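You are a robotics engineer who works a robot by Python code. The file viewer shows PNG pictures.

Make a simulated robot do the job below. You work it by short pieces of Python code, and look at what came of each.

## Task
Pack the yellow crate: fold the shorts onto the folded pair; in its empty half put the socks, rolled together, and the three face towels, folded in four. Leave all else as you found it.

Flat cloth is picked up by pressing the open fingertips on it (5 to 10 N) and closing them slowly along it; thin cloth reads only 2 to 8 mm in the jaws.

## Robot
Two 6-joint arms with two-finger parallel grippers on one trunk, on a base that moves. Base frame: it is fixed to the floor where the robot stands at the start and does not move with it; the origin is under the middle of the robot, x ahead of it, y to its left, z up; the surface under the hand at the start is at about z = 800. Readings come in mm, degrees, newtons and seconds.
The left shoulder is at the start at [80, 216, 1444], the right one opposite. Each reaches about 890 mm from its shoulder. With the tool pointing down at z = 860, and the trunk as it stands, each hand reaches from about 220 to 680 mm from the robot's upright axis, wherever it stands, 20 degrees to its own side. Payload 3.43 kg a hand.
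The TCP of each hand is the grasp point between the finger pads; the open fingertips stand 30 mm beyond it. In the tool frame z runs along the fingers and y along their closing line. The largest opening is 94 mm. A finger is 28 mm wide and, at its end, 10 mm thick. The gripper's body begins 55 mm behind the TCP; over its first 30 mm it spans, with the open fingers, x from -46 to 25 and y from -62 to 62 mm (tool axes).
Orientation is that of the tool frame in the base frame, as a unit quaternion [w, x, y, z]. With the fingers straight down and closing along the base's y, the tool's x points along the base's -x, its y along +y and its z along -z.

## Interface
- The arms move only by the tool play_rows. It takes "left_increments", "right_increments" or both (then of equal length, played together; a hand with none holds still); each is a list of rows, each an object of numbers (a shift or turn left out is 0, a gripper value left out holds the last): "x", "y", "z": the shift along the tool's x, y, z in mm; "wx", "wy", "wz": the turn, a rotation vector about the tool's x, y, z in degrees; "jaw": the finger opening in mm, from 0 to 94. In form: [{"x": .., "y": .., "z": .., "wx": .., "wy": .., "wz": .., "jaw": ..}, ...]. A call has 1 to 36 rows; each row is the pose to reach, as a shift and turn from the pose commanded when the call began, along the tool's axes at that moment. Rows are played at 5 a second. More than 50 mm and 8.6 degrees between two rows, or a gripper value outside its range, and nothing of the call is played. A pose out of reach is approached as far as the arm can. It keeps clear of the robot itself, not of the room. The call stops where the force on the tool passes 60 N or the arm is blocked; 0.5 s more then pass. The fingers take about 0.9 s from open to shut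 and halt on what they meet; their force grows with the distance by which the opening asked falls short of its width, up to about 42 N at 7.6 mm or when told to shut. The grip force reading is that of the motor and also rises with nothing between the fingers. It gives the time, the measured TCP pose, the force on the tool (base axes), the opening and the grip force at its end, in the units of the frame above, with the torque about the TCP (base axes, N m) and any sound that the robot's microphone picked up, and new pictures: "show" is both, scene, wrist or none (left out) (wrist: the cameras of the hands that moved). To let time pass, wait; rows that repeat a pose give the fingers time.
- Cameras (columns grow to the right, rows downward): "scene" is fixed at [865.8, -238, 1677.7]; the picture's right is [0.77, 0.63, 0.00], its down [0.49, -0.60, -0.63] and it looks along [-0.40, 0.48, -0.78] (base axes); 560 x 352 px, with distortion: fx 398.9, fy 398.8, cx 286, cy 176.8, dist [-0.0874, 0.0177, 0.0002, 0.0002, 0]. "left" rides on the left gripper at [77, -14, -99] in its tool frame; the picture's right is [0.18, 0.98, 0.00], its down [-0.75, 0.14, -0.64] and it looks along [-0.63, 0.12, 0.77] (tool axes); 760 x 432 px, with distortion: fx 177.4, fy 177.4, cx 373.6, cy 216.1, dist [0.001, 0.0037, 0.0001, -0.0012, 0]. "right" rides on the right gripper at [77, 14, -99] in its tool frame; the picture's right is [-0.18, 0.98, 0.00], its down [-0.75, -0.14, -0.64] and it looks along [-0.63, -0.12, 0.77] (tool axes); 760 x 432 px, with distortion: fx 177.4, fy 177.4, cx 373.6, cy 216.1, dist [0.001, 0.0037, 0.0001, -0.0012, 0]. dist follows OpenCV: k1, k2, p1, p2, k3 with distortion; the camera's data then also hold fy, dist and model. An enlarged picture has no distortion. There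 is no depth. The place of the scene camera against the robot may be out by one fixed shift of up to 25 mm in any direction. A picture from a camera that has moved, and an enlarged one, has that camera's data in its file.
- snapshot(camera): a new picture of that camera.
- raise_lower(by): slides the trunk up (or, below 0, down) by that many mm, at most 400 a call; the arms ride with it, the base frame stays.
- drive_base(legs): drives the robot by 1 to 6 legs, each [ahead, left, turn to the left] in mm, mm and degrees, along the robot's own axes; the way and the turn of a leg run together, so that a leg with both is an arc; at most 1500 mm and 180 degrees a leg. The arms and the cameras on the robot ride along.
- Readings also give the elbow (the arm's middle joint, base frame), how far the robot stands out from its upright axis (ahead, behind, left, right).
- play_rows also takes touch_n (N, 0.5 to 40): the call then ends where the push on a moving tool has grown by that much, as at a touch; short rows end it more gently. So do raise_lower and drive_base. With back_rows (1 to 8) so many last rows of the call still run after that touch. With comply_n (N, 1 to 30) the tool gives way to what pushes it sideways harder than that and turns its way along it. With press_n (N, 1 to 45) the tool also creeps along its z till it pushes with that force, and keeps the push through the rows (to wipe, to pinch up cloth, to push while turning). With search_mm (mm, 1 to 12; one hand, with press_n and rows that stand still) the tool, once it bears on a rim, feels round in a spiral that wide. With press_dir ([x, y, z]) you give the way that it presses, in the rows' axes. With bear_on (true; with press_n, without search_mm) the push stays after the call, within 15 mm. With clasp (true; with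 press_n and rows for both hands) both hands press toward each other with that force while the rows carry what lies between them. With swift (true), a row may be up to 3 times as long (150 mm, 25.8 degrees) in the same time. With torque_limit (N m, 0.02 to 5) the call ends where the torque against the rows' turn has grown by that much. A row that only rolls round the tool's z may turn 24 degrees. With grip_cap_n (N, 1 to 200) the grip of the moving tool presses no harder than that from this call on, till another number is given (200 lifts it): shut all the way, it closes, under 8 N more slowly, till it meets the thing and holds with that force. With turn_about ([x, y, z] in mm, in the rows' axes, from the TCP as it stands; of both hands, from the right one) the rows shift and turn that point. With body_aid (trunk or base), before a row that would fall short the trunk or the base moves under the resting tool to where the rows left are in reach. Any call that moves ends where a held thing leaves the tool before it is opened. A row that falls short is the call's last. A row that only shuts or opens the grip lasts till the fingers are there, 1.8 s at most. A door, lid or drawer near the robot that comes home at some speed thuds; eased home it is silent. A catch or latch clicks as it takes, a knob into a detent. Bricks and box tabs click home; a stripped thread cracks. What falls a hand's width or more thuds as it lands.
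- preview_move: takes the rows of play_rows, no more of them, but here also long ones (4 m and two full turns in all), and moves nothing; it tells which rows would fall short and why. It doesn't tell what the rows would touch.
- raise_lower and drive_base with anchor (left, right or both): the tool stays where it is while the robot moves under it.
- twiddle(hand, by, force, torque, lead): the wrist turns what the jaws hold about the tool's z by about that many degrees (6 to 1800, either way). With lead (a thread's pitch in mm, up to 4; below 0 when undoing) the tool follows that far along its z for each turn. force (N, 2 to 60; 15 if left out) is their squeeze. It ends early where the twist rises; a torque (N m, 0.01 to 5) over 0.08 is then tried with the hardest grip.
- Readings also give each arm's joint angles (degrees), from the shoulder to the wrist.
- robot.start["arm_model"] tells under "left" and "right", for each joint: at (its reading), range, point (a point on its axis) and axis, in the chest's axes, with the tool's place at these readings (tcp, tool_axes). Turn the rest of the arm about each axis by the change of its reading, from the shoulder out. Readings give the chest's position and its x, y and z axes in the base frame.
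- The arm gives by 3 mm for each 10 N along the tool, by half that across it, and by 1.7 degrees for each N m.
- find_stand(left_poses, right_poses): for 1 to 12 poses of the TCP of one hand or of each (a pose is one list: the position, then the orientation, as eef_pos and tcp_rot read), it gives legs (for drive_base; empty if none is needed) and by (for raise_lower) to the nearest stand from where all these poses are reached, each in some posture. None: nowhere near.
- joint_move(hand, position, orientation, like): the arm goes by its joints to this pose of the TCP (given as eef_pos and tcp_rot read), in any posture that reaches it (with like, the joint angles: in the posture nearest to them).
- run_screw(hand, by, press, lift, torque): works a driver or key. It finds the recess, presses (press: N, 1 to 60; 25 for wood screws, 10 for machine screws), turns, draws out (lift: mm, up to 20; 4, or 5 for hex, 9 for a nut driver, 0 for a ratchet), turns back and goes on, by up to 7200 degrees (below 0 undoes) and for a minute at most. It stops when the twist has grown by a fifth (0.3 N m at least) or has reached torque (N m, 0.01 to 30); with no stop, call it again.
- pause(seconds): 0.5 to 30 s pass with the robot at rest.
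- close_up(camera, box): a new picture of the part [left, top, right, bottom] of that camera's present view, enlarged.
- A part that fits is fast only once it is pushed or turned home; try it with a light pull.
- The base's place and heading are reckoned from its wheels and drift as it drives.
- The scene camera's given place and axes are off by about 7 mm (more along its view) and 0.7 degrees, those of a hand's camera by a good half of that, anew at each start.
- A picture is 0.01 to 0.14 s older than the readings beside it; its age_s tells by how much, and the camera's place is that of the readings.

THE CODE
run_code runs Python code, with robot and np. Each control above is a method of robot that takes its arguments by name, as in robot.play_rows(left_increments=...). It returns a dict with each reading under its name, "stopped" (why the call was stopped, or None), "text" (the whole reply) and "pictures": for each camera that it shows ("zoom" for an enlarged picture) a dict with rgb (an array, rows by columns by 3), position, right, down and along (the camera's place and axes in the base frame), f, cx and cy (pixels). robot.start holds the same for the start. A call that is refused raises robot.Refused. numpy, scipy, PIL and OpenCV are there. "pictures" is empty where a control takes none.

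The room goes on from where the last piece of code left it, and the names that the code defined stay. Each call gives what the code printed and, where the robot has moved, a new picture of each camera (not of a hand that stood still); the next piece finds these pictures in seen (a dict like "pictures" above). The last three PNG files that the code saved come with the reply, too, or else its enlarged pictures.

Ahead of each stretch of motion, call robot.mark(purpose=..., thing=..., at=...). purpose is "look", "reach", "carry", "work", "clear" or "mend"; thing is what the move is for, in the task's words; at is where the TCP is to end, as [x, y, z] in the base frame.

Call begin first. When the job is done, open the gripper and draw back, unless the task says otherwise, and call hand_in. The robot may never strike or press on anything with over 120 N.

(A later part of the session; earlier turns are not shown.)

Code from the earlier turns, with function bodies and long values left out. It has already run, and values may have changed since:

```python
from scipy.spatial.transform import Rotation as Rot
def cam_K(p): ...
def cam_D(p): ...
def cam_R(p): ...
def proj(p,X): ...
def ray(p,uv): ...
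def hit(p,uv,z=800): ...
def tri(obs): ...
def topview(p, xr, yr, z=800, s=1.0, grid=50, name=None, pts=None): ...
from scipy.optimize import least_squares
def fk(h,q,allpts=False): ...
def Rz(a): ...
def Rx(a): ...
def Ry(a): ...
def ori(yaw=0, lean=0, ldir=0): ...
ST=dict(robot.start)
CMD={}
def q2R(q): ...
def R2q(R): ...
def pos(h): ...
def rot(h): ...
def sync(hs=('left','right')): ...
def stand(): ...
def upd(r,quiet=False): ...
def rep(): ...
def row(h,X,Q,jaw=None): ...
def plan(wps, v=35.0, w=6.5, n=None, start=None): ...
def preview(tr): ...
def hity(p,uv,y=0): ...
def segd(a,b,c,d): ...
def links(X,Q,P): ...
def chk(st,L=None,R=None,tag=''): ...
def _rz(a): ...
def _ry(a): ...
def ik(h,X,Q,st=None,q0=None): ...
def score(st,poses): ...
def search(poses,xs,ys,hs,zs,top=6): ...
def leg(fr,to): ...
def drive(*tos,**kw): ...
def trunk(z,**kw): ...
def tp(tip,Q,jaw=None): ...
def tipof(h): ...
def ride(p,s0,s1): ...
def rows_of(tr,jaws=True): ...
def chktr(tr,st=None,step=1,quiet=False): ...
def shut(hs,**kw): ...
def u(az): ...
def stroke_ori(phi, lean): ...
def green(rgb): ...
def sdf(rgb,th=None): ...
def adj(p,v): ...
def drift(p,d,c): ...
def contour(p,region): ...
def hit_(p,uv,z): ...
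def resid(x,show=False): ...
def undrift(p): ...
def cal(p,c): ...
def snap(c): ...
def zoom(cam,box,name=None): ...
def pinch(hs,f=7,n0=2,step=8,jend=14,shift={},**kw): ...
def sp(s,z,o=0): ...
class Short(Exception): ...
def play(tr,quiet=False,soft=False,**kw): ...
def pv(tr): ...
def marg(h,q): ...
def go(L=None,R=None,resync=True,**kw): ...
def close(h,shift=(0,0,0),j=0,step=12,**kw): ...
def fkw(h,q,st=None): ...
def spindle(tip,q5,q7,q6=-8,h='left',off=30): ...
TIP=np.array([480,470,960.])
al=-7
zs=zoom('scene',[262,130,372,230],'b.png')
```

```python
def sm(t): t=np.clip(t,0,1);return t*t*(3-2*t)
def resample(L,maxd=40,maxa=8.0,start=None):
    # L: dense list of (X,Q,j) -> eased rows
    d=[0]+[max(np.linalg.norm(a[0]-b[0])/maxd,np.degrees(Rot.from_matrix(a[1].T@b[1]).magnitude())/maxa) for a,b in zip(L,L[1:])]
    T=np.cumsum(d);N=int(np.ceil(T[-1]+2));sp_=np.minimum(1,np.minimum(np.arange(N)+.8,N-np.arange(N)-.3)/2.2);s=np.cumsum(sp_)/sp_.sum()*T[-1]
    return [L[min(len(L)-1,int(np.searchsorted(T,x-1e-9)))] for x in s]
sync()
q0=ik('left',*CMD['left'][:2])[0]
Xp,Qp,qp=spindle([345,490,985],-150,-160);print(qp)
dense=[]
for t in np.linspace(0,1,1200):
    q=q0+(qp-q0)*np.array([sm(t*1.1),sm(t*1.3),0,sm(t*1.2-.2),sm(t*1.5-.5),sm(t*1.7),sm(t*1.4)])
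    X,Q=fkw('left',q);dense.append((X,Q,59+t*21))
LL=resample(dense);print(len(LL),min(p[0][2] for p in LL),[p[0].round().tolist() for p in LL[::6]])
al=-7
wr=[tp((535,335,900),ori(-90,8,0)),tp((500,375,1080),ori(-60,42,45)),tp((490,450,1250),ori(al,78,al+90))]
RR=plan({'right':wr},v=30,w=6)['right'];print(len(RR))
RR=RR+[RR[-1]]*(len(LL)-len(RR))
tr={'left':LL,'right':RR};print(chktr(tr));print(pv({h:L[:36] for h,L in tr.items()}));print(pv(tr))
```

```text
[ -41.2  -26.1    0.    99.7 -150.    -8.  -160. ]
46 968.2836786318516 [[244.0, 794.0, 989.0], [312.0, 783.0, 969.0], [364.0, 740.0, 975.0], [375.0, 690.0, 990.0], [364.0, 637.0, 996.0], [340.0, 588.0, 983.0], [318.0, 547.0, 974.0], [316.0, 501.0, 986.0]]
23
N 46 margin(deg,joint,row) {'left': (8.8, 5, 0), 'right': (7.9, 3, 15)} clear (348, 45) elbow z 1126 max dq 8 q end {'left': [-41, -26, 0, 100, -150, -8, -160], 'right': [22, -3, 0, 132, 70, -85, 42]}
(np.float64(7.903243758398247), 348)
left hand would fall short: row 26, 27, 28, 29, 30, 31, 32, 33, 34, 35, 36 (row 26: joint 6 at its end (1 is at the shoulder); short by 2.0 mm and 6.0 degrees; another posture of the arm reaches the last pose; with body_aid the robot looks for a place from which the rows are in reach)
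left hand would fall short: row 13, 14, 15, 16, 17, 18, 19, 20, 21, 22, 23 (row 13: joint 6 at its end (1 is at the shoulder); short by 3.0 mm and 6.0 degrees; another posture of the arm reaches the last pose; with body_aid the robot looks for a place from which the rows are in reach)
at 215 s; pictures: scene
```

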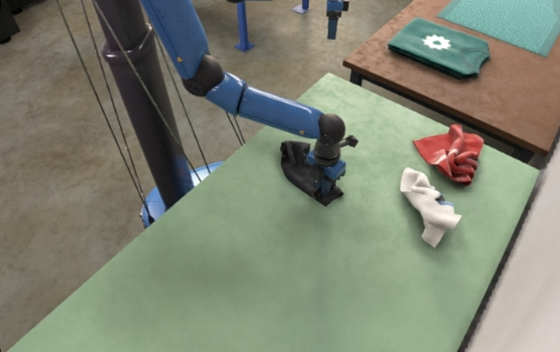

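```python
def chest(): return np.array(ST['chest position'],float),np.array(ST['chest axes'],float).T
def fkw(h,q):
    c,B=chest();X,Q=fk(h,q);return B@X+c,B@Q
def stand():
    c,B=chest();return (float(c[0]),float(c[1]),float(np.degrees(np.arctan2(B[1,0],B[0,0]))),float(c[2]))
print(stand(),ST['robot x, y, heading'])
for h in('left','right'):
    X,Q=fkw(h,ST[h+'_joint angles']);print(h,X-pos(h),np.degrees(Rot.from_matrix(rot(h).T@Q).as_rotvec()))
def jpath(h,q0,q1,sched=None,j0=None,j1=None,n=1500):
    X0,Q0=fkw(h,q0);dX=CMD[h][0]-X0;dQ=Rot.from_matrix(CMD[h][1]@Q0.T).as_rotvec();out=[]
    j0=CMD[h][2] if j0 is None else j0;j1=j0 if j1 is None else j1
    for t in np.linspace(0,1,n):
        q=q0+(q1-q0)*(np.array(sched(t)) if sched else t);X,Q=fkw(h,q)
        out.append((X+dX*(1-t),Rot.from_rotvec(dQ*(1-t)).as_matrix()@Q,j0+(j1-j0)*t))
    return out
q0=np.array(ST['left_joint angles'])
for q6 in (-10,-14,-18):
    Xp,Qp,qp=spindle([345,490,985],-148,-158,q6)
    LL=resample(jpath('left',q0,qp,lambda t:[sm(t*1.1),sm(t*1.3),0,sm(t*1.2-.2),sm(t*1.4-.3),sm(t*1.4),sm(t*1.1)],j1=80))
    print(q6,len(LL),min(p[0][2] for p in LL).round(),pv({'left':LL}))
```

```text
(-3.3, 309.4, 32.66981780161242, 1490.1) [-3.6, 309.6, 32.5]
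left [-0.1 -0.1  0.6] [-0.  -0.1 -0. ]
right [-0.7  0.1 -0.1] [ 0.  0. -0.]
-10 44 943.0 left hand would fall short: row 13, 14, 15, 16, 17, 18, 19, 20 (row 13: joint 6 at its end (1 is at the shoulder); short by 2.0 mm and 16.0 degrees; another posture of the arm reaches the last pose; with body_aid the robot looks for a place from which the rows are in reach)
-14 44 939.0 left hand would fall short: row 13, 14, 15, 16, 17, 18, 19, 20, 21 (row 13: joint 6 at its end (1 is at the shoulder); short by 3.0 mm and 18.0 degrees; another posture of the arm reaches the last pose; with body_aid the robot looks for a place from which the rows are in reach)
-18 44 936.0 left hand would fall short: row 13, 14, 15, 16, 17, 18, 19, 20, 21, 22 (row 13: joint 6 at its end (1 is at the shoulder); short by 2.0 mm and 22.0 degrees; another posture of the arm reaches the last pose; with body_aid the robot looks for a place from which the rows are in reach)
at 215 s; pictures: scene
```

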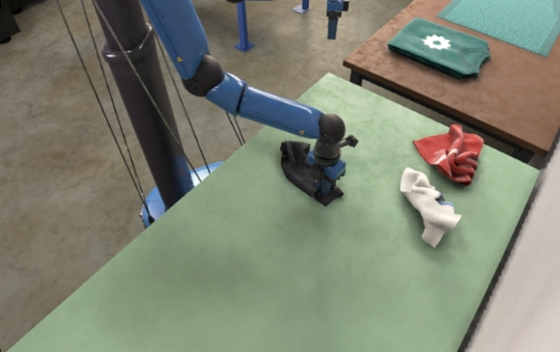

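```python
def rows_of(tr,jaws=True):
    out={}
    for h,L in tr.items():
        rs=[row(h,X,Q,j) for X,Q,j in L];pv_=np.zeros(3)
        for r_ in rs:
            w=np.array([r_['wx'],r_['wy'],r_['wz']]);n_=np.linalg.norm(w)
            if n_>1e-6:
                w2=w*(1-360/n_)
                if np.linalg.norm(w2-pv_)<np.linalg.norm(w-pv_): w=w2
            r_['wx'],r_['wy'],r_['wz']=map(float,w);pv_=w
        out[h+'_increments']=rs
    return out
Q6=-10
Xp,Qp,qp=spindle([345,490,985],-150,-160,Q6)
LL=resample(jpath('left',q0,qp,lambda t:[sm(t*1.1),sm(t*1.3),0,sm(t*1.2-.2),sm(t*1.4-.4),sm(t*1.6),sm(t*1.2)],j1=80))
RR=plan({'right':wr},v=30,w=6)['right'];RR=RR+[RR[-1]]*(len(LL)-len(RR))
tr={'left':LL,'right':RR};print(min(p[0][2] for p in LL),chktr(tr));print(pv({h:L[:32] for h,L in tr.items()}));print(pv(tr))
```

```text
N 45 margin(deg,joint,row) {'left': (9.1, 5, 0), 'right': (7.8, 3, 15)} clear (348, 44) elbow z 1126 max dq 8 q end {'left': [-42, -26, 0, 99, -150, -10, -160], 'right': [22, -3, 0, 132, 70, -85, 42]}
959.2662068932556 (np.float64(7.794150529272571), 348)
every row is in reach
every row is in reach
at 215 s; pictures: scene
```

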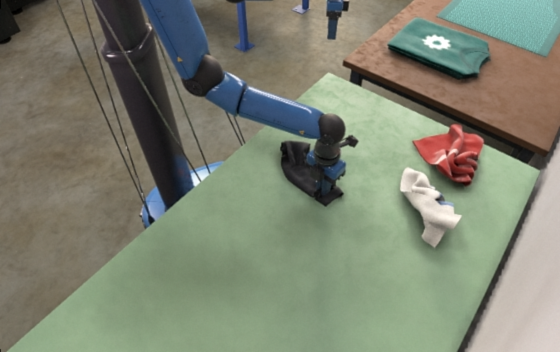

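```python
robot.mark(purpose='reach',thing='socks',at=Xp.round().tolist())
r=play(tr)
zs=zoom('scene',[230,0,450,200],'a.png');zl=zoom('left',[200,0,560,250],'b.png')
```

```text
t 225.6 stop: None | stand (-2.3, 309.5, 32.66981780161242, 1490.0)
  left [315.7, 491.4, 989.3] z [0.99, -0.07, -0.15] y [-0.06, 0.66, -0.75] F [-1.3, -0.2, -1.8] jaw 78.9 0.1 q [-42.2, -26.0, 0.0, 98.9, -148.7, -10.0, -161.1]
  right [487.9, 422.0, 1252.2] z [0.12, 0.97, -0.21] y [0.03, 0.21, 0.98] F [0.9, -1.3, -0.4] jaw 6.5 19.7 q [22.3, -3.3, 0.0, 131.9, 69.7, -84.6, 41.9]
at 226 s; pictures: scene, right, left, a.png, b.png
```

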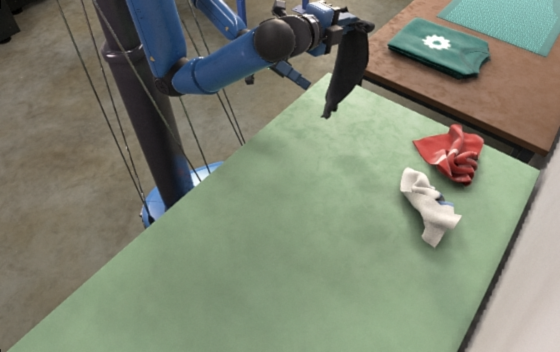

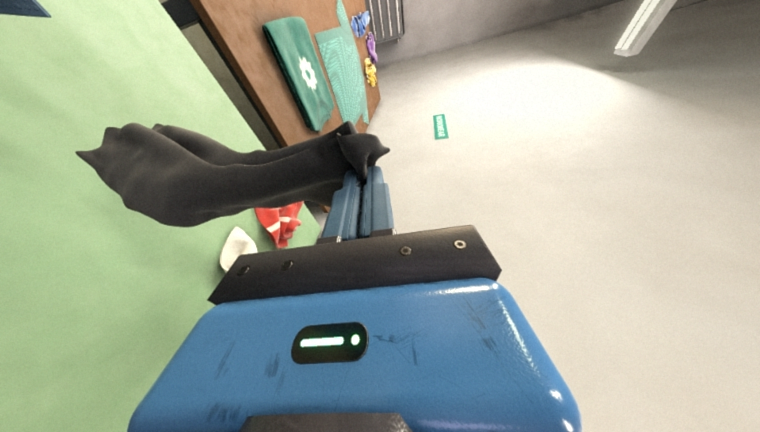

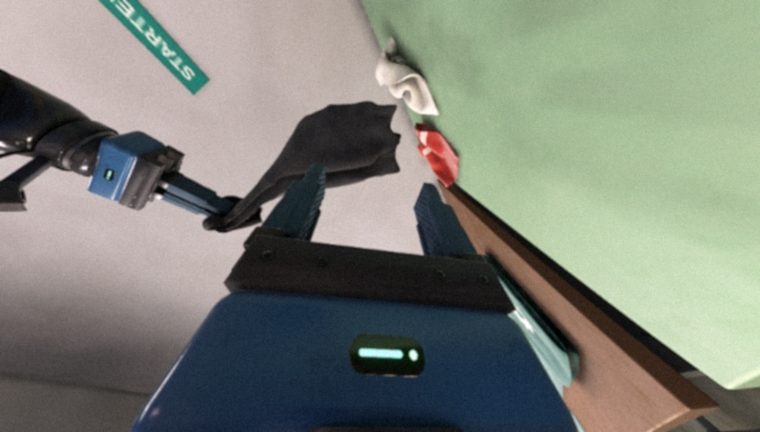

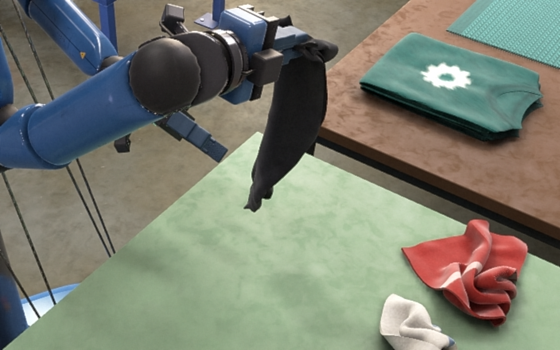

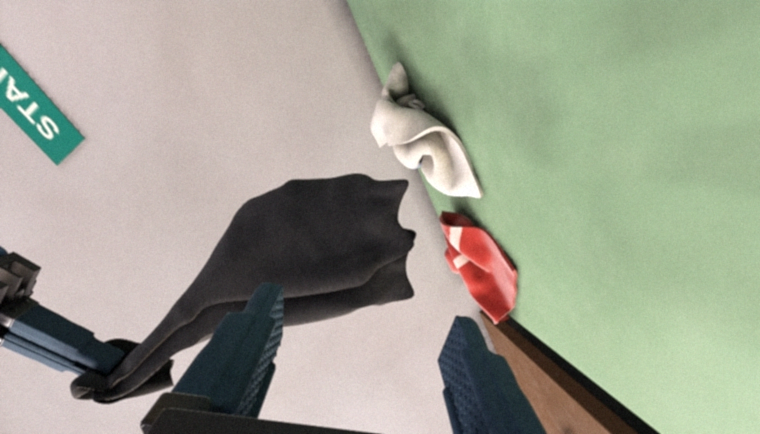

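```python
zr=zoom('right',[60,95,260,245],'a.png');zs=zoom('scene',[300,50,380,130],'b.png');zl=zoom('left',[260,80,420,200],'c.png')
```

```text
at 226 s; pictures: a.png, b.png, c.png
```

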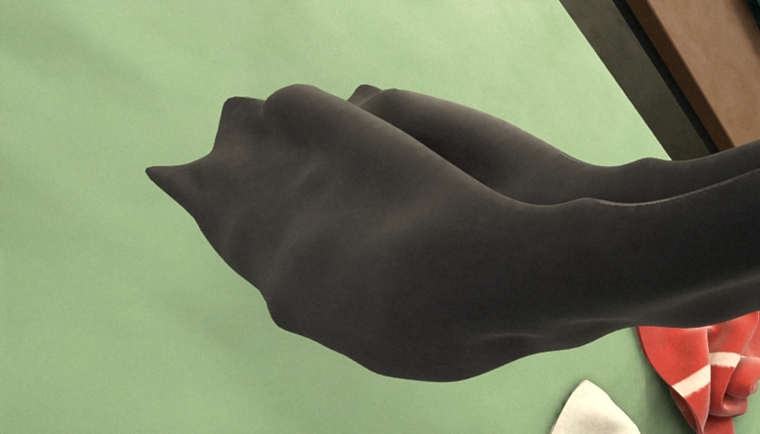

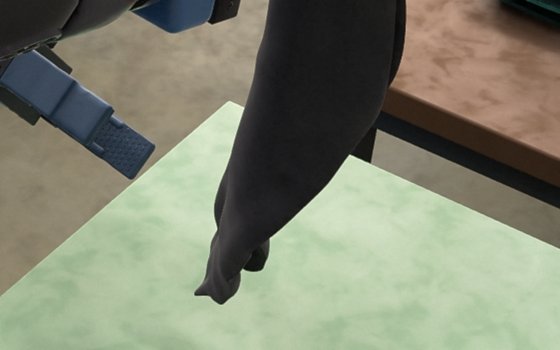

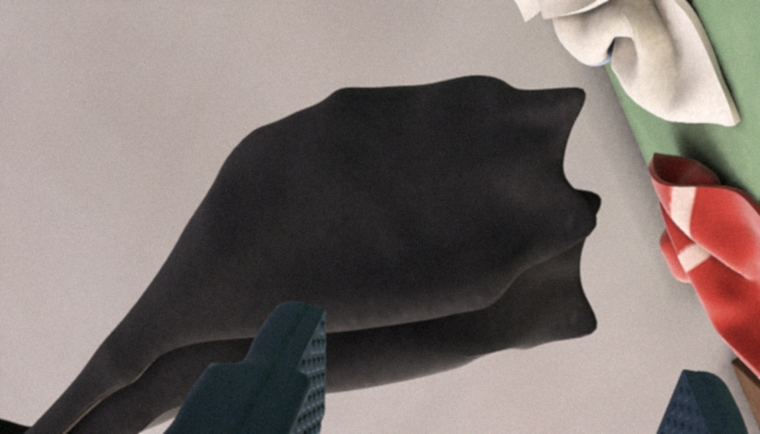

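```python
for nme,a_,b_ in(('up far horn',(583,92),(147,172)),('up near horn',(598,200),(230,100)),('low near horn',(594,328),(362,87)),('up near shoulder',(495,302),(295,87)),('up far shoulder',(485,77),(200,225)),('far bump',(340,90),(278,322)),('heel',(250,138),(420,379)),('instep',(155,355),(590,200))):
    print(nme,tri([(zl,a_),(zr,b_)]))
print(hit(zs,[(197,293),(222,302)],930),proj(zs,[tipof('left')+rot('left')[:,1]*45,tipof('left')-rot('left')[:,1]*45]))
```

```text
up far horn (array([430.9, 454.5, 927.5]), [0.8, 0.8])
up near horn (array([420.7, 485.1, 939.6]), [4.7, 4.7])
low near horn (array([431.1, 521.8, 957.4]), [1.1, 1.1])
up near shoulder (array([421.3, 490.7, 981.6]), [0.1, 0.1])
up far shoulder (array([448.4, 439. , 950.7]), [3.5, 3.5])
far bump (array([475.8, 414.7, 994.4]), [1.5, 1.5])
heel (array([ 502.7,  408.8, 1038.2]), [2.9, 2.9])
instep (array([ 466.5,  452.7, 1117.9]), [6.0, 6.0])
[[434.9 455.3 930. ]
 [452.7 458.3 930. ]] [[142.4 163.4]
 [ 98.9 127.8]]
at 226 s; pictures: none, as the robot has not moved
```

```python
sync()
q0=np.array(ST['left_joint angles']);Xp,Qp,qp=spindle([365,482,990],-159,-167,Q6)
LL=resample(jpath('left',q0,qp,j1=94),maxa=2)
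RR=plan({'right':[tp((520,470,1250),ori(36,78,126))]},v=25,w=4.5)['right']
N=max(len(LL),len(RR));LL+= [LL[-1]]*(N-len(LL));RR+=[RR[-1]]*(N-len(RR))
tr={'left':LL,'right':RR};chktr(tr);t=pv(tr);print(t)
if 'every' in t:
    r=play(tr)
    zr=zoom('right',[40,75,280,255],'a.png');zs=zoom('scene',[290,40,400,140],'b.png');zl=zoom('left',[270,70,490,230],'c.png')
```

```text
N 12 margin(deg,joint,row) {'left': (4.8, 6, 11), 'right': (-0.4, 5, 11)} clear (335, 7) elbow z 1127 max dq 4 q end {'left': [-42, -23, 0, 97, -159, -10, -167], 'right': [19, 26, 0, 93, 90, -115, 26]}
every row is in reach
t 228.3 stop: None | stand (-1.9, 309.7, 32.66981780161242, 1490.0)
  left [335.9, 485.2, 993.0] z [0.99, -0.1, -0.12] y [0.02, 0.84, -0.54] F [-2.5, -1.4, -0.5] jaw 91.8 0.0 q [-41.6, -23.0, 0.0, 96.8, -160.6, -9.9, -165.5]
  right [537.4, 446.3, 1255.7] z [-0.57, 0.79, -0.21] y [-0.12, 0.17, 0.98] F [2.0, -0.6, -0.5] jaw 6.5 19.3 q [19.3, 25.5, 0.0, 93.1, 89.8, -115.2, 26.4]
at 229 s; pictures: scene, right, left, a.png, b.png, c.png
```

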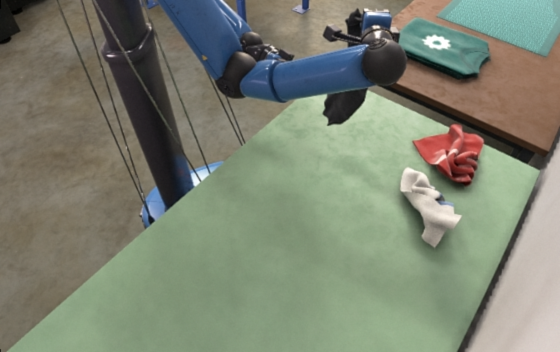

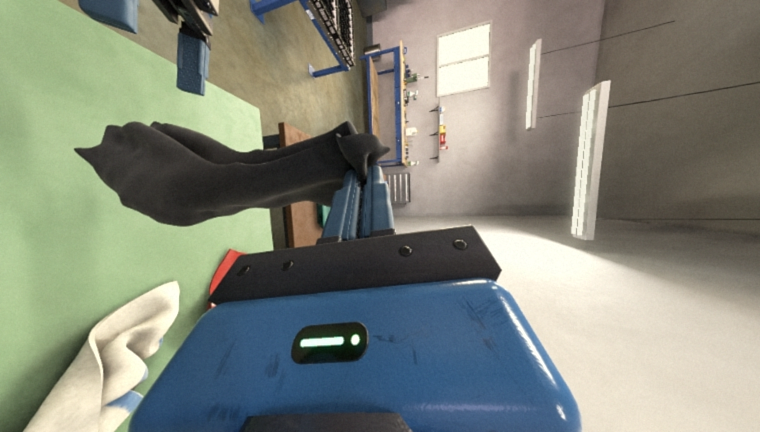

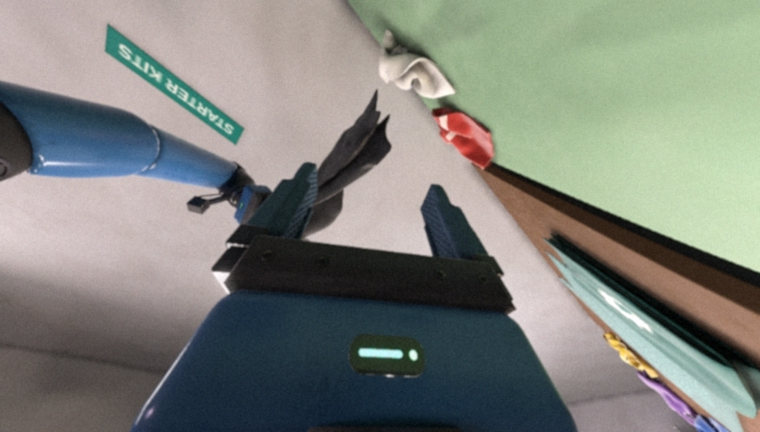

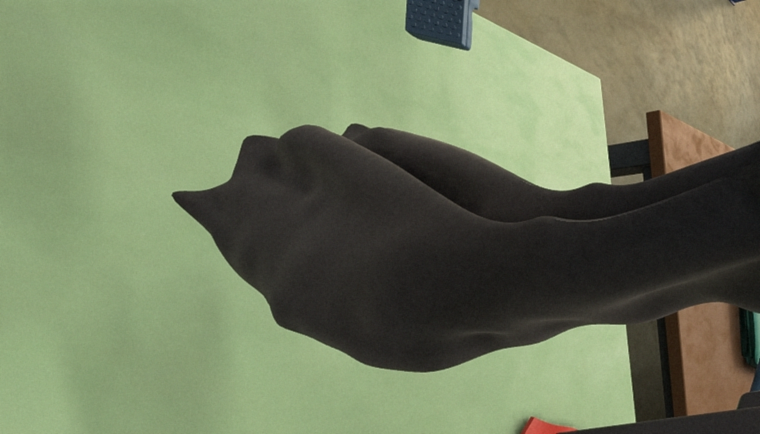

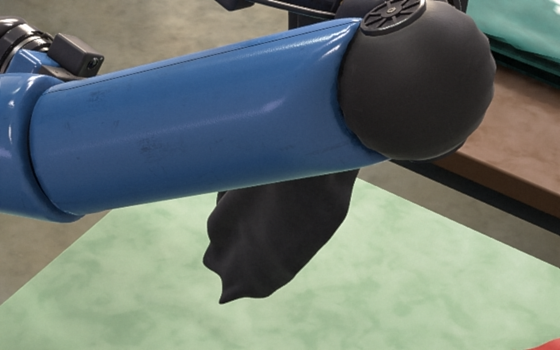

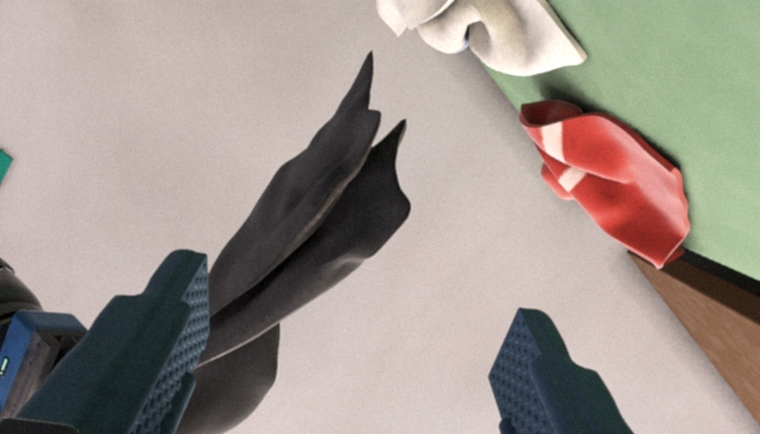

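```python
PT={}
for nme,a_,b_ in(('up far horn',(372,53),(173,194)),('up near horn',(378,115),(250,137)),('low near horn',(408,205),(352,126)),('low near sh',(365,258),(385,129)),('up near shoulder',(335,185),(305,127))):
    PT[nme]=tri([(zl,a_),(zr,b_)]);print(nme,PT[nme])
print('scene',tri([(zs,(221,303)),(zr,(173,194)),(zl,(372,53))]),tri([(zs,(203,259)),(zr,(250,137)),(zl,(378,115))]),tri([(zs,(265,296)),(zr,(235,270))]),tri([(zs,(297,275)),(zr,(280,322))]),tri([(zs,(348,215)),(zr,(420,371))]))
Q=rot('left');t_=tipof('left')
for k,v in PT.items(): print(k,Q.T@(v[0]-t_))
```

```text
up far horn (array([475.1, 431.7, 931.1]), [0.3, 0.3])
up near horn (array([445.5, 449.5, 946.2]), [0.9, 0.9])
low near horn (array([431.5, 479.5, 960.4]), [0.4, 0.4])
low near sh (array([436.3, 481. , 987.9]), [1.5, 1.5])
up near shoulder (array([443.2, 454.6, 977.1]), [1.4, 1.4])
scene (array([475.1, 432.2, 932. ]), [1.7, 1.0, 0.9]) (array([444.6, 450. , 947.6]), [2.7, 1.1, 2.2]) (array([511.4, 435.5, 960.4]), [0.6, 0.6]) (array([536. , 432.9, 998. ]), [1.2, 1.2]) (array([ 559.4,  447.7, 1057. ]), [2.1, 2.1])
up far horn [ 58.4  -8.8 120.3]
up near horn [41.  -2.6 87.4]
low near horn [15.3 14.6 68.9]
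low near sh [-9.1  1.  70.2]
up near shoulder [ 12.9 -15.1  80.9]
at 229 s; pictures: none, as the robot has not moved
```

```python
sync();q0=np.array(ST['left_joint angles'])
TIP=t_+Q@np.array([6,0,140.]);Xp,Qp,qp=spindle(TIP,-159,-166,Q6);print(TIP,qp,Qp[:,2])
for k,v in PT.items(): print(k,Qp.T@(v[0]-TIP))
tr={'left':resample(jpath('left',q0,qp),maxd=20)};chktr(tr);t=pv(tr);print(t)
if 'every' in t:
    r=play(tr);zl=zoom('left',[230,50,530,270],'a.png')
    r=close('left',step=20)
    zl=zoom('left',[230,50,530,270],'b.png');zr=zoom('right',[20,55,280,255],'c.png')
```

```text
[502.9 465.2 967.5] [ -41.3   -0.6    0.    73.6 -159.   -10.  -166. ] [ 1.  -0.1 -0.1]
up far horn [ 52.7  -7.4 -19.7]
up near horn [ 35.2  -1.  -52.5]
low near horn [  9.3  16.1 -70.8]
low near sh [-14.8   2.  -69.8]
up near shoulder [  7.4 -14.  -59.3]
N 10 margin(deg,joint,row) {'left': (2.7, 4, 0)} clear (325, 9) elbow z 1126 max dq 3 q end {'left': [-41, -1, 0, 74, -159, -10, -166]}
every row is in reach
t 232.7 stop: None | stand (-2.2, 309.5, 32.674640645581654, 1490.0)
  left [472.7, 468.1, 972.0] z [0.99, -0.08, -0.13] y [-0.0, 0.83, -0.55] F [-0.9, 0.4, 0.1] jaw 91.8 0.1 q [-41.4, -0.7, 0.0, 73.6, -157.8, -10.4, -167.5]
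  right [537.2, 446.1, 1255.9] z [-0.57, 0.79, -0.21] y [-0.12, 0.17, 0.98] F [1.7, -1.0, -1.0] jaw 6.5 19.6 q [19.3, 25.5, 0.0, 93.2, 89.7, -115.2, 26.5]
t 240.5 stop: None | stand (-2.2, 309.5, 32.66981780161242, 1490.0)
  left [473.2, 467.9, 971.9] z [0.99, -0.08, -0.13] y [-0.01, 0.83, -0.55] F [-1.6, 0.3, -1.0] jaw 8.5 19.6 q [-41.4, -0.6, 0.0, 73.5, -157.4, -10.4, -167.8]
  right [537.2, 446.1, 1255.9] z [-0.57, 0.79, -0.21] y [-0.12, 0.17, 0.98] F [1.9, -1.0, -1.0] jaw 6.5 19.6 q [19.3, 25.5, 0.0, 93.2, 89.7, -115.2, 26.5]
at 241 s; pictures: scene, left, a.png, b.png, c.png
```

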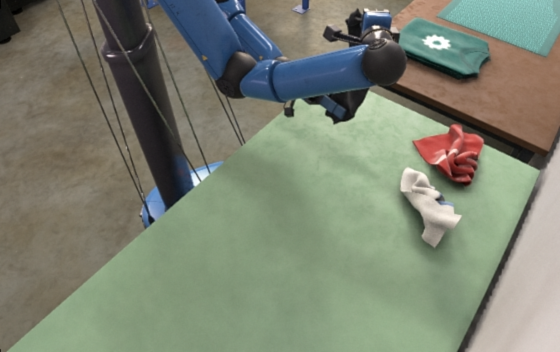

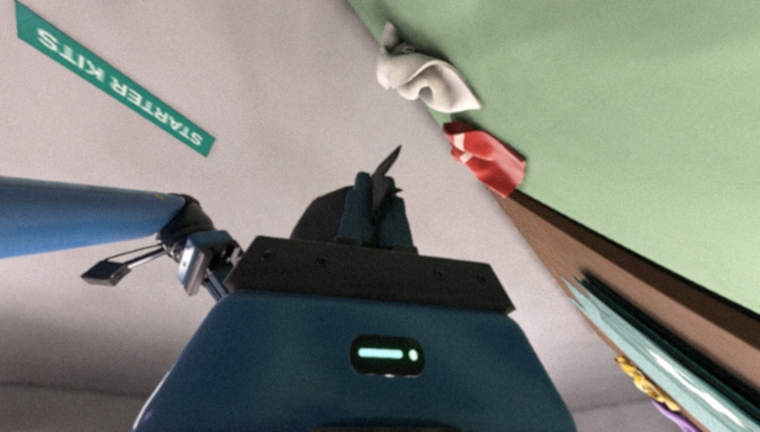

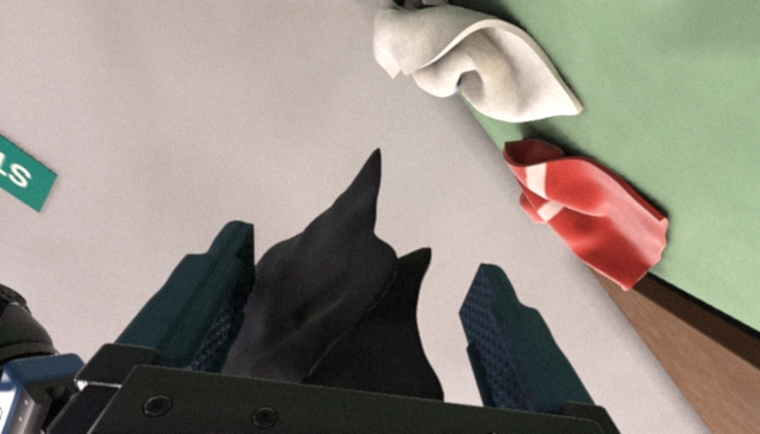

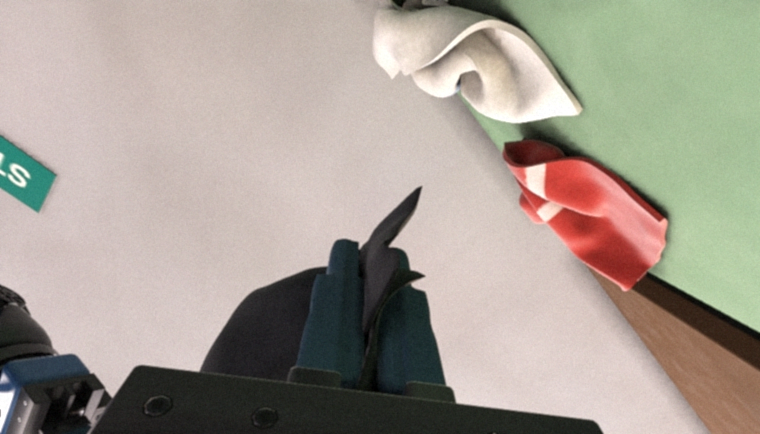

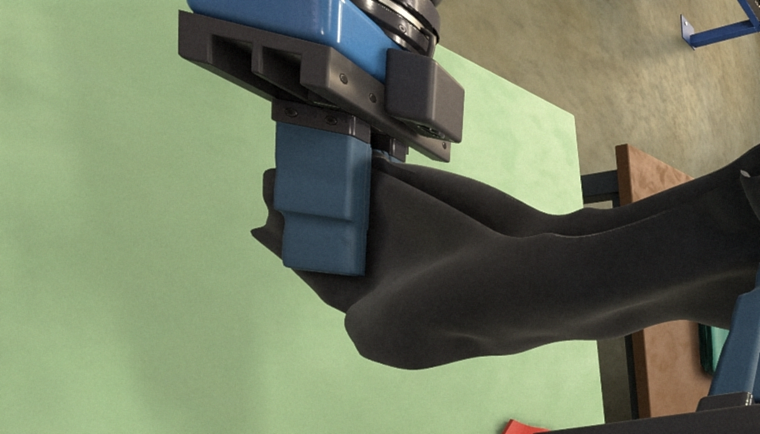

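```python
sync();qs=np.array(ST['left_joint angles']);C=tipof('left')-35*rot('left')[:,2]+[0,0,5]
zs_=spindle(C,0,0,0,off=-5)[1][:,2];e_r=np.cross(zs_,[0,0,1]);e_r/=np.linalg.norm(e_r);e_u=np.cross(e_r,zs_);print(C,zs_,e_r,e_u)
def wrapped(th): return 4*min(1,th/90)-10*max(0,1-th/90)+24*np.radians(np.clip(th-90,0,360))+30.5*np.radians(max(0,th-450))
def spin_pose(d):
    t=d/649.;return spindle(C,qs[4]+t*(158-qs[4]),qs[6]+t*(166-qs[6]),Q6,off=-5)
def hold_Q(lam):
    z=-np.cos(np.radians(lam))*e_u-np.sin(np.radians(lam))*e_r;x=-zs_;return np.c_[x,np.cross(z,x),z]
LT=292;AX=0
def hold_pose(d):
    psi=np.interp(d,[0,120,240,360,470],[0,15,35,55,68]);D=LT-wrapped(33+d+psi)
    rad=np.cos(np.radians(psi))*e_u+np.sin(np.radians(psi))*e_r;tan=np.sin(np.radians(psi))*e_u-np.cos(np.radians(psi))*e_r
    P=C+D*rad+tan*np.interp(d,[0,100,470],[0,22,28])+AX*zs_
    return tp(P,hold_Q(np.interp(d,[0,470],[78,68])))
def wind(d0,d1,blend=None,dry=False,jl=0.,hold=True):
    sync();N=int(np.ceil((d1-d0)/7.6+2));sp_=np.minimum(1,np.minimum(np.arange(N)+.8,N-np.arange(N)-.3)/2.2);s=np.cumsum(sp_)/sp_.sum()
    out={'left':[],'right':[]};f={'left':lambda d:spin_pose(d)[:2],'right':lambda d:hold_pose(d)[:2]}
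    if not hold: del out['right']
    for h in out:
        X0,Q0=f[h](d0);dX=CMD[h][0]-X0;dQ=Rot.from_matrix(CMD[h][1]@Q0.T).as_rotvec()
        for t in s:
            X,Q=f[h](d0+t*(d1-d0));k=1-sm(t/(blend or 1))
            out[h].append((X+dX*k,Rot.from_rotvec(dQ*k).as_matrix()@Q,0.))
    chktr(out);t=pv(out);print(t)
    if dry or 'every' not in t: return out
    return play(out)
for d in (0,120,240,360,470): chk(stand(),spin_pose(d)[:2],hold_pose(d)[:2],f'{d} {hold_pose(d)[0].round()}')
robot.mark(purpose='work',thing='socks',at=spin_pose(470)[0].round().tolist())
r=wind(0,170,blend=.7)
zl=zoom('left',[230,50,530,270],'a.png');zs=zoom('scene',[260,30,400,160],'b.png');zr=zoom('right',[60,35,420,265],'c.png')
```

```text
[468.3 468.3 977.6] [ 1.  -0.1 -0.2] [-0.1 -1.   0. ] [ 0.2 -0.   1. ]
0 [ 530.  431. 1273.] l: [-41, -1, 75, -157, -10, -168] e0 m4(j6) elb[-21, 529, 1127] | r: [23, 6, 125, 72, -87, 56] e0 m22(j3) elb[255, 184, 1134] | clear 328
120 [ 515.  388. 1231.] l: [-44, -1, 78, -99, -10, -106] e0 m16(j0) elb[-23, 528, 1127] | r: [29, 1, 125, 74, -92, 49] e0 m22(j3) elb[222, 173, 1128] | clear 308
240 [ 493.  343. 1157.] l: [-42, -2, 82, -41, -10, -44] e0 m18(j0) elb[-25, 530, 1127] | r: [37, -7, 120, 75, -98, 35] e0 m17(j5) elb[175, 172, 1126] | clear 269
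360 [ 476.  340. 1086.] l: [-39, -2, 83, 17, -10, 17] e0 m21(j0) elb[-25, 531, 1127] | r: [38, -11, 112, 72, -96, 23] e0 m19(j5) elb[150, 174, 1127] | clear 230
470 [ 472.  382. 1040.] l: [-36, -1, 80, 71, -10, 74] e0 m24(j0) elb[-24, 532, 1127] | r: [28, -11, 106, 68, -86, 20] e0 m29(j5) elb[146, 168, 1128] | clear 178
N 25 margin(deg,joint,row) {'left': (5.2, 6, 0), 'right': (-0.3, 5, 0)} clear (292, 24) elbow z 1126 max dq 4 q end {'left': [-44, -1, 0, 80, -75, -10, -81], 'right': [34, -3, 0, 123, 75, -95, 43]}
every row is in reach
t 246.0 stop: None | stand (-2.1, 309.4, 32.66981780161242, 1490.0)
  left [473.1, 467.6, 976.1] z [0.97, -0.02, -0.24] y [0.08, -0.92, 0.37] F [-1.2, -1.5, 1.4] jaw 8.5 19.6 q [-43.7, -1.4, 0.0, 79.8, -74.3, -10.1, -80.8]
  right [506.0, 363.2, 1201.1] z [0.06, 0.96, -0.26] y [0.24, 0.24, 0.94] F [0.4, -0.2, -3.1] jaw 6.5 19.7 q [33.7, -2.8, 0.0, 123.1, 75.7, -95.4, 42.8]
at 246 s; pictures: scene, right, left, a.png, b.png, c.png
```

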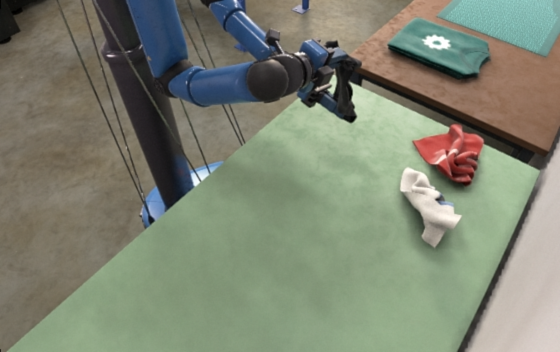

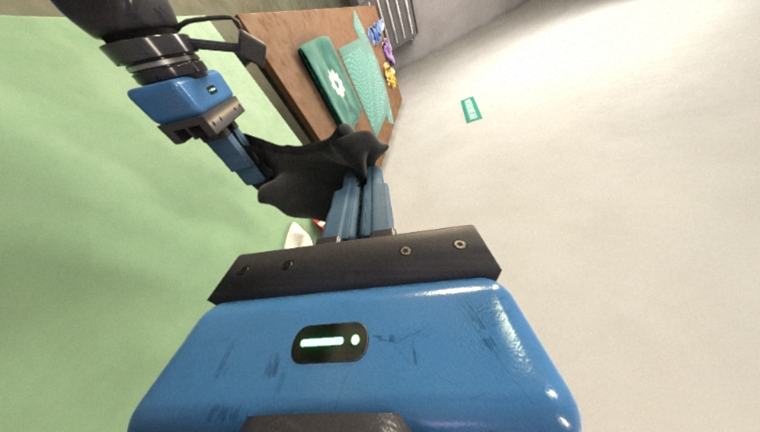

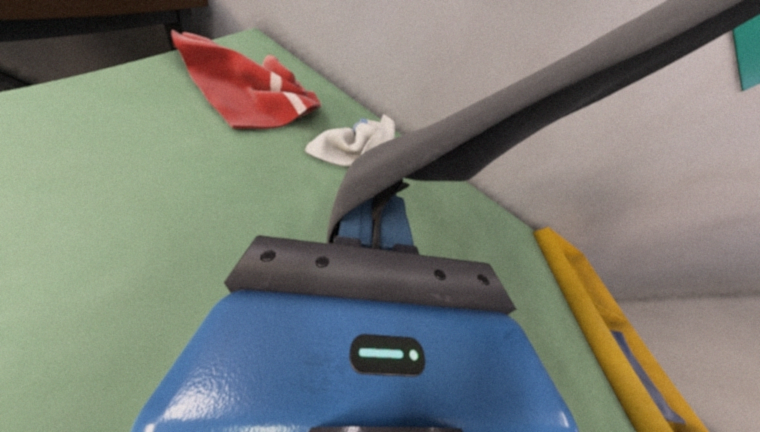

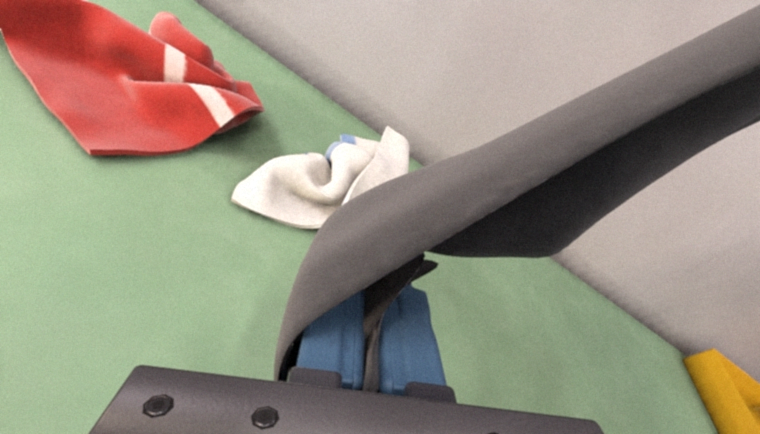

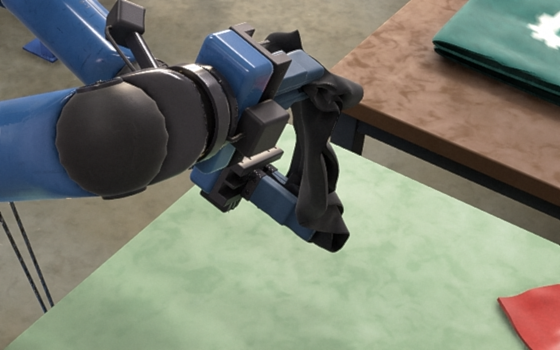

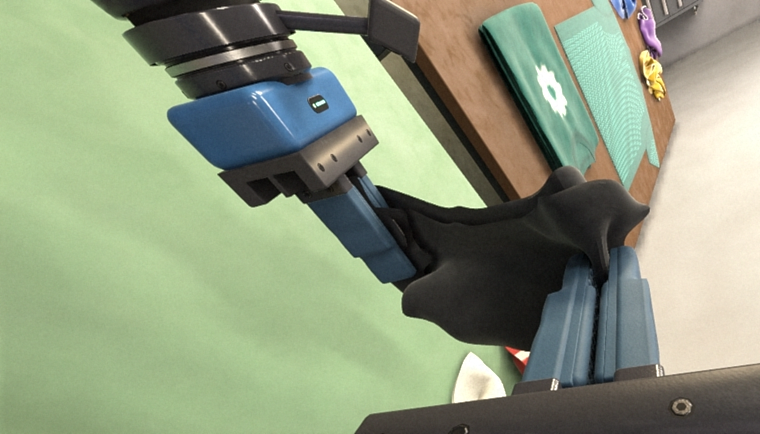

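```python
AX=-38
r=wind(170,320,blend=.35)
zl=zoom('left',[230,50,530,270],'a.png');zs=zoom('scene',[260,30,400,160],'b.png');zr=zoom('right',[120,35,480,265],'c.png')
```

```text
N 22 margin(deg,joint,row) {'left': (16.4, 0, 0), 'right': (17.2, 5, 15)} clear (237, 21) elbow z 1126 max dq 4 q end {'left': [-40, -2, 0, 83, -2, -10, -3], 'right': [38, -16, 0, 121, 73, -97, 27]}
right hand would fall short: row 21, 22 (row 21: the arm would meet the robot's body; short by 6.0 mm and 0.0 degrees; the last pose is in reach with the trunk moved by -50.0 mm; with body_aid the robot looks for a place from which the rows are in reach)
at 247 s; pictures: scene, a.png, b.png, c.png
```

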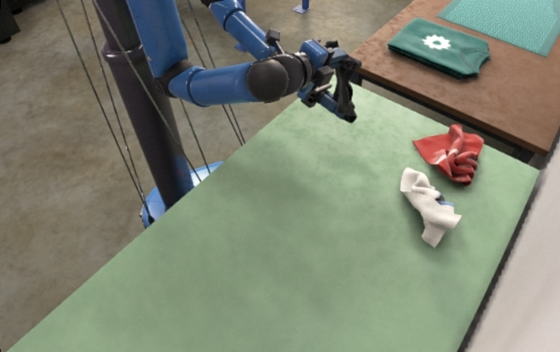

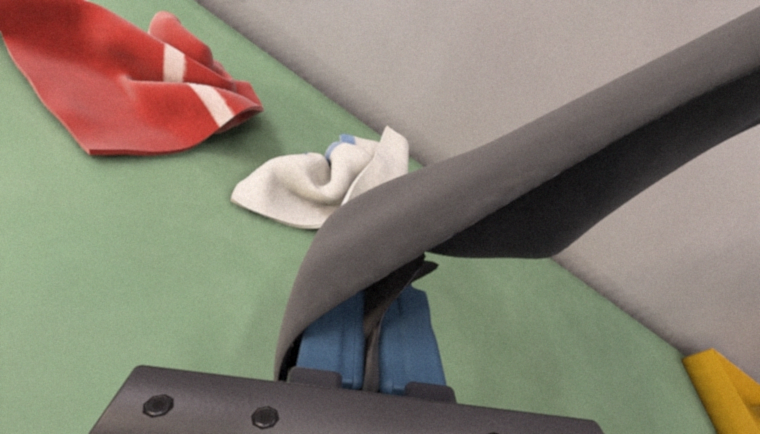

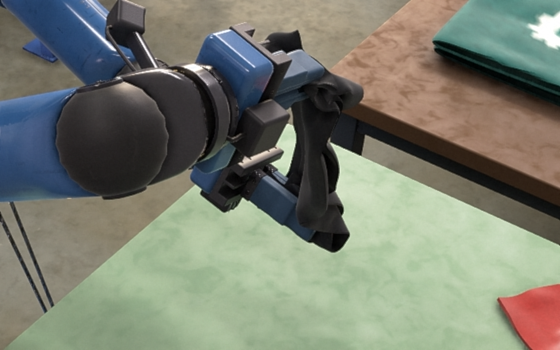

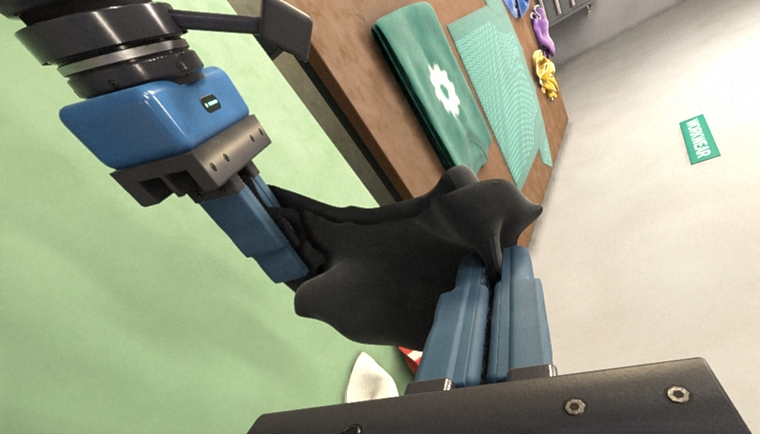

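```python
C=C+45*np.array([.99,-.12,0])
r=wind(170,320,blend=.4)
zl=zoom('left',[230,50,530,270],'a.png');zs=zoom('scene',[270,30,410,160],'b.png');zr=zoom('right',[120,35,480,265],'c.png')
```

```text
N 22 margin(deg,joint,row) {'left': (16.4, 0, 0), 'right': (16.8, 5, 15)} clear (237, 21) elbow z 1126 max dq 4 q end {'left': [-40, 6, 0, 75, -2, -10, -3], 'right': [38, -8, 0, 115, 73, -98, 28]}
every row is in reach
t 251.2 stop: None | stand (-2.3, 309.5, 32.674640645581654, 1490.0)
  left [517.0, 463.1, 976.8] z [0.94, -0.11, -0.33] y [0.15, 0.99, 0.09] F [-1.7, -3.4, 1.0] jaw 8.5 19.1 q [-40.0, 5.6, 0.0, 75.1, -2.9, -10.2, -2.3]
  right [488.6, 336.8, 1116.3] z [0.06, 0.95, -0.32] y [0.25, 0.3, 0.92] F [2.8, 1.5, -3.4] jaw 6.5 19.7 q [38.2, -8.6, 0.0, 115.3, 72.7, -97.2, 28.6]
at 252 s; pictures: scene, right, left, a.png, b.png, c.png
```

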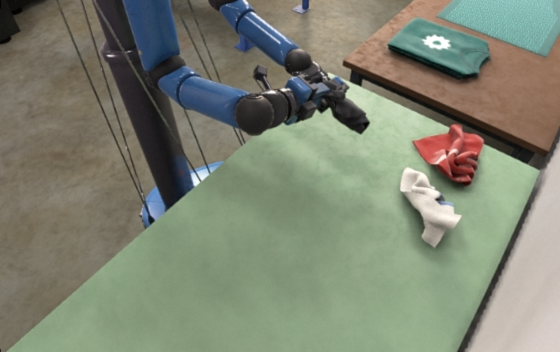

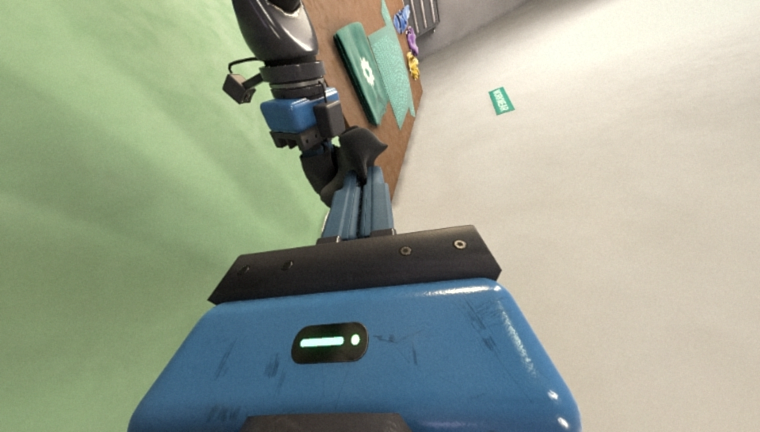

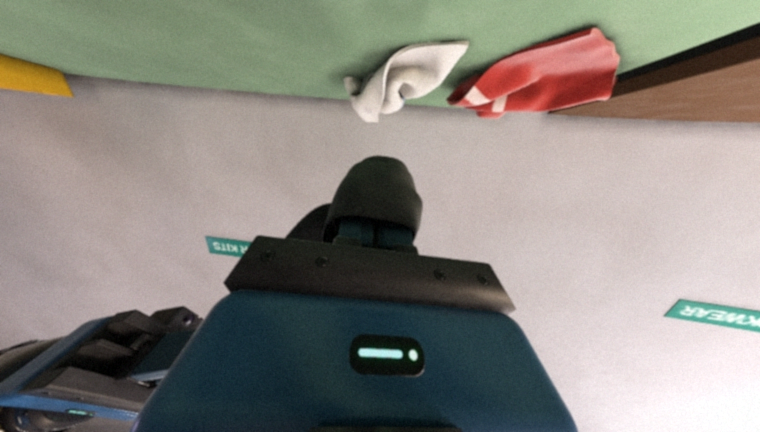

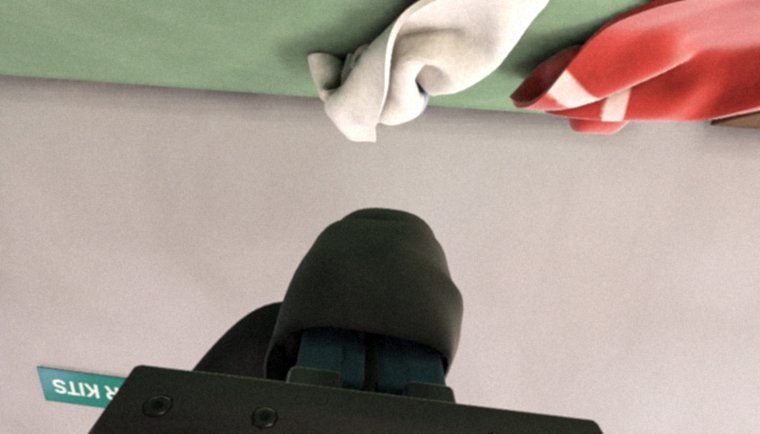

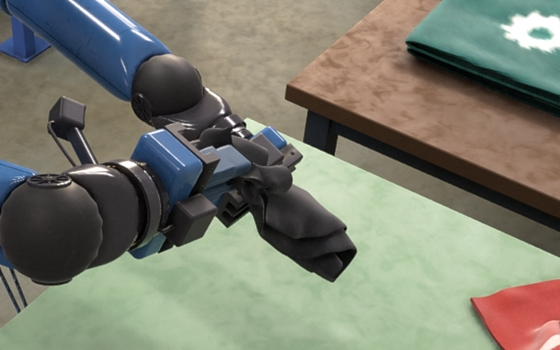

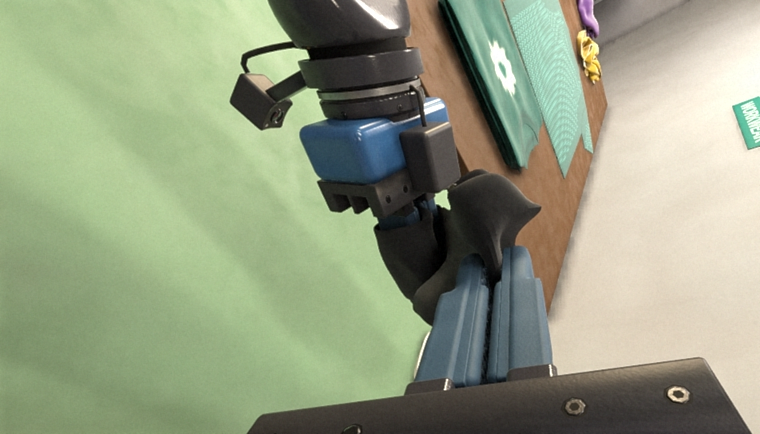

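```python
AX=-6;LT=289
r=wind(320,470,blend=.9)
zl=zoom('left',[230,50,530,270],'a.png');zs=zoom('scene',[290,60,400,160],'b.png');zr=zoom('right',[200,35,560,265],'c.png')
```

```text
N 22 margin(deg,joint,row) {'left': (20.2, 0, 0), 'right': (17.9, 5, 0)} clear (173, 21) elbow z 1126 max dq 4 q end {'left': [-37, 6, 0, 72, 71, -10, 74], 'right': [29, -5, 0, 100, 68, -87, 20]}
every row is in reach
t 256.8 stop: None | stand (-2.3, 309.3, 32.66981780161242, 1490.0)
  left [517.9, 461.7, 975.7] z [0.94, -0.23, -0.27] y [-0.34, -0.78, -0.52] F [-1.9, -1.5, -0.7] jaw 8.5 18.4 q [-36.5, 6.2, 0.0, 71.6, 70.2, -10.2, 74.7]
  right [509.6, 380.3, 1040.9] z [0.03, 0.93, -0.36] y [0.25, 0.34, 0.91] F [0.6, -0.1, 0.5] jaw 6.5 19.9 q [29.4, -5.5, 0.0, 100.2, 68.4, -86.7, 20.0]
at 257 s; pictures: scene, right, left, a.png, b.png, c.png
```

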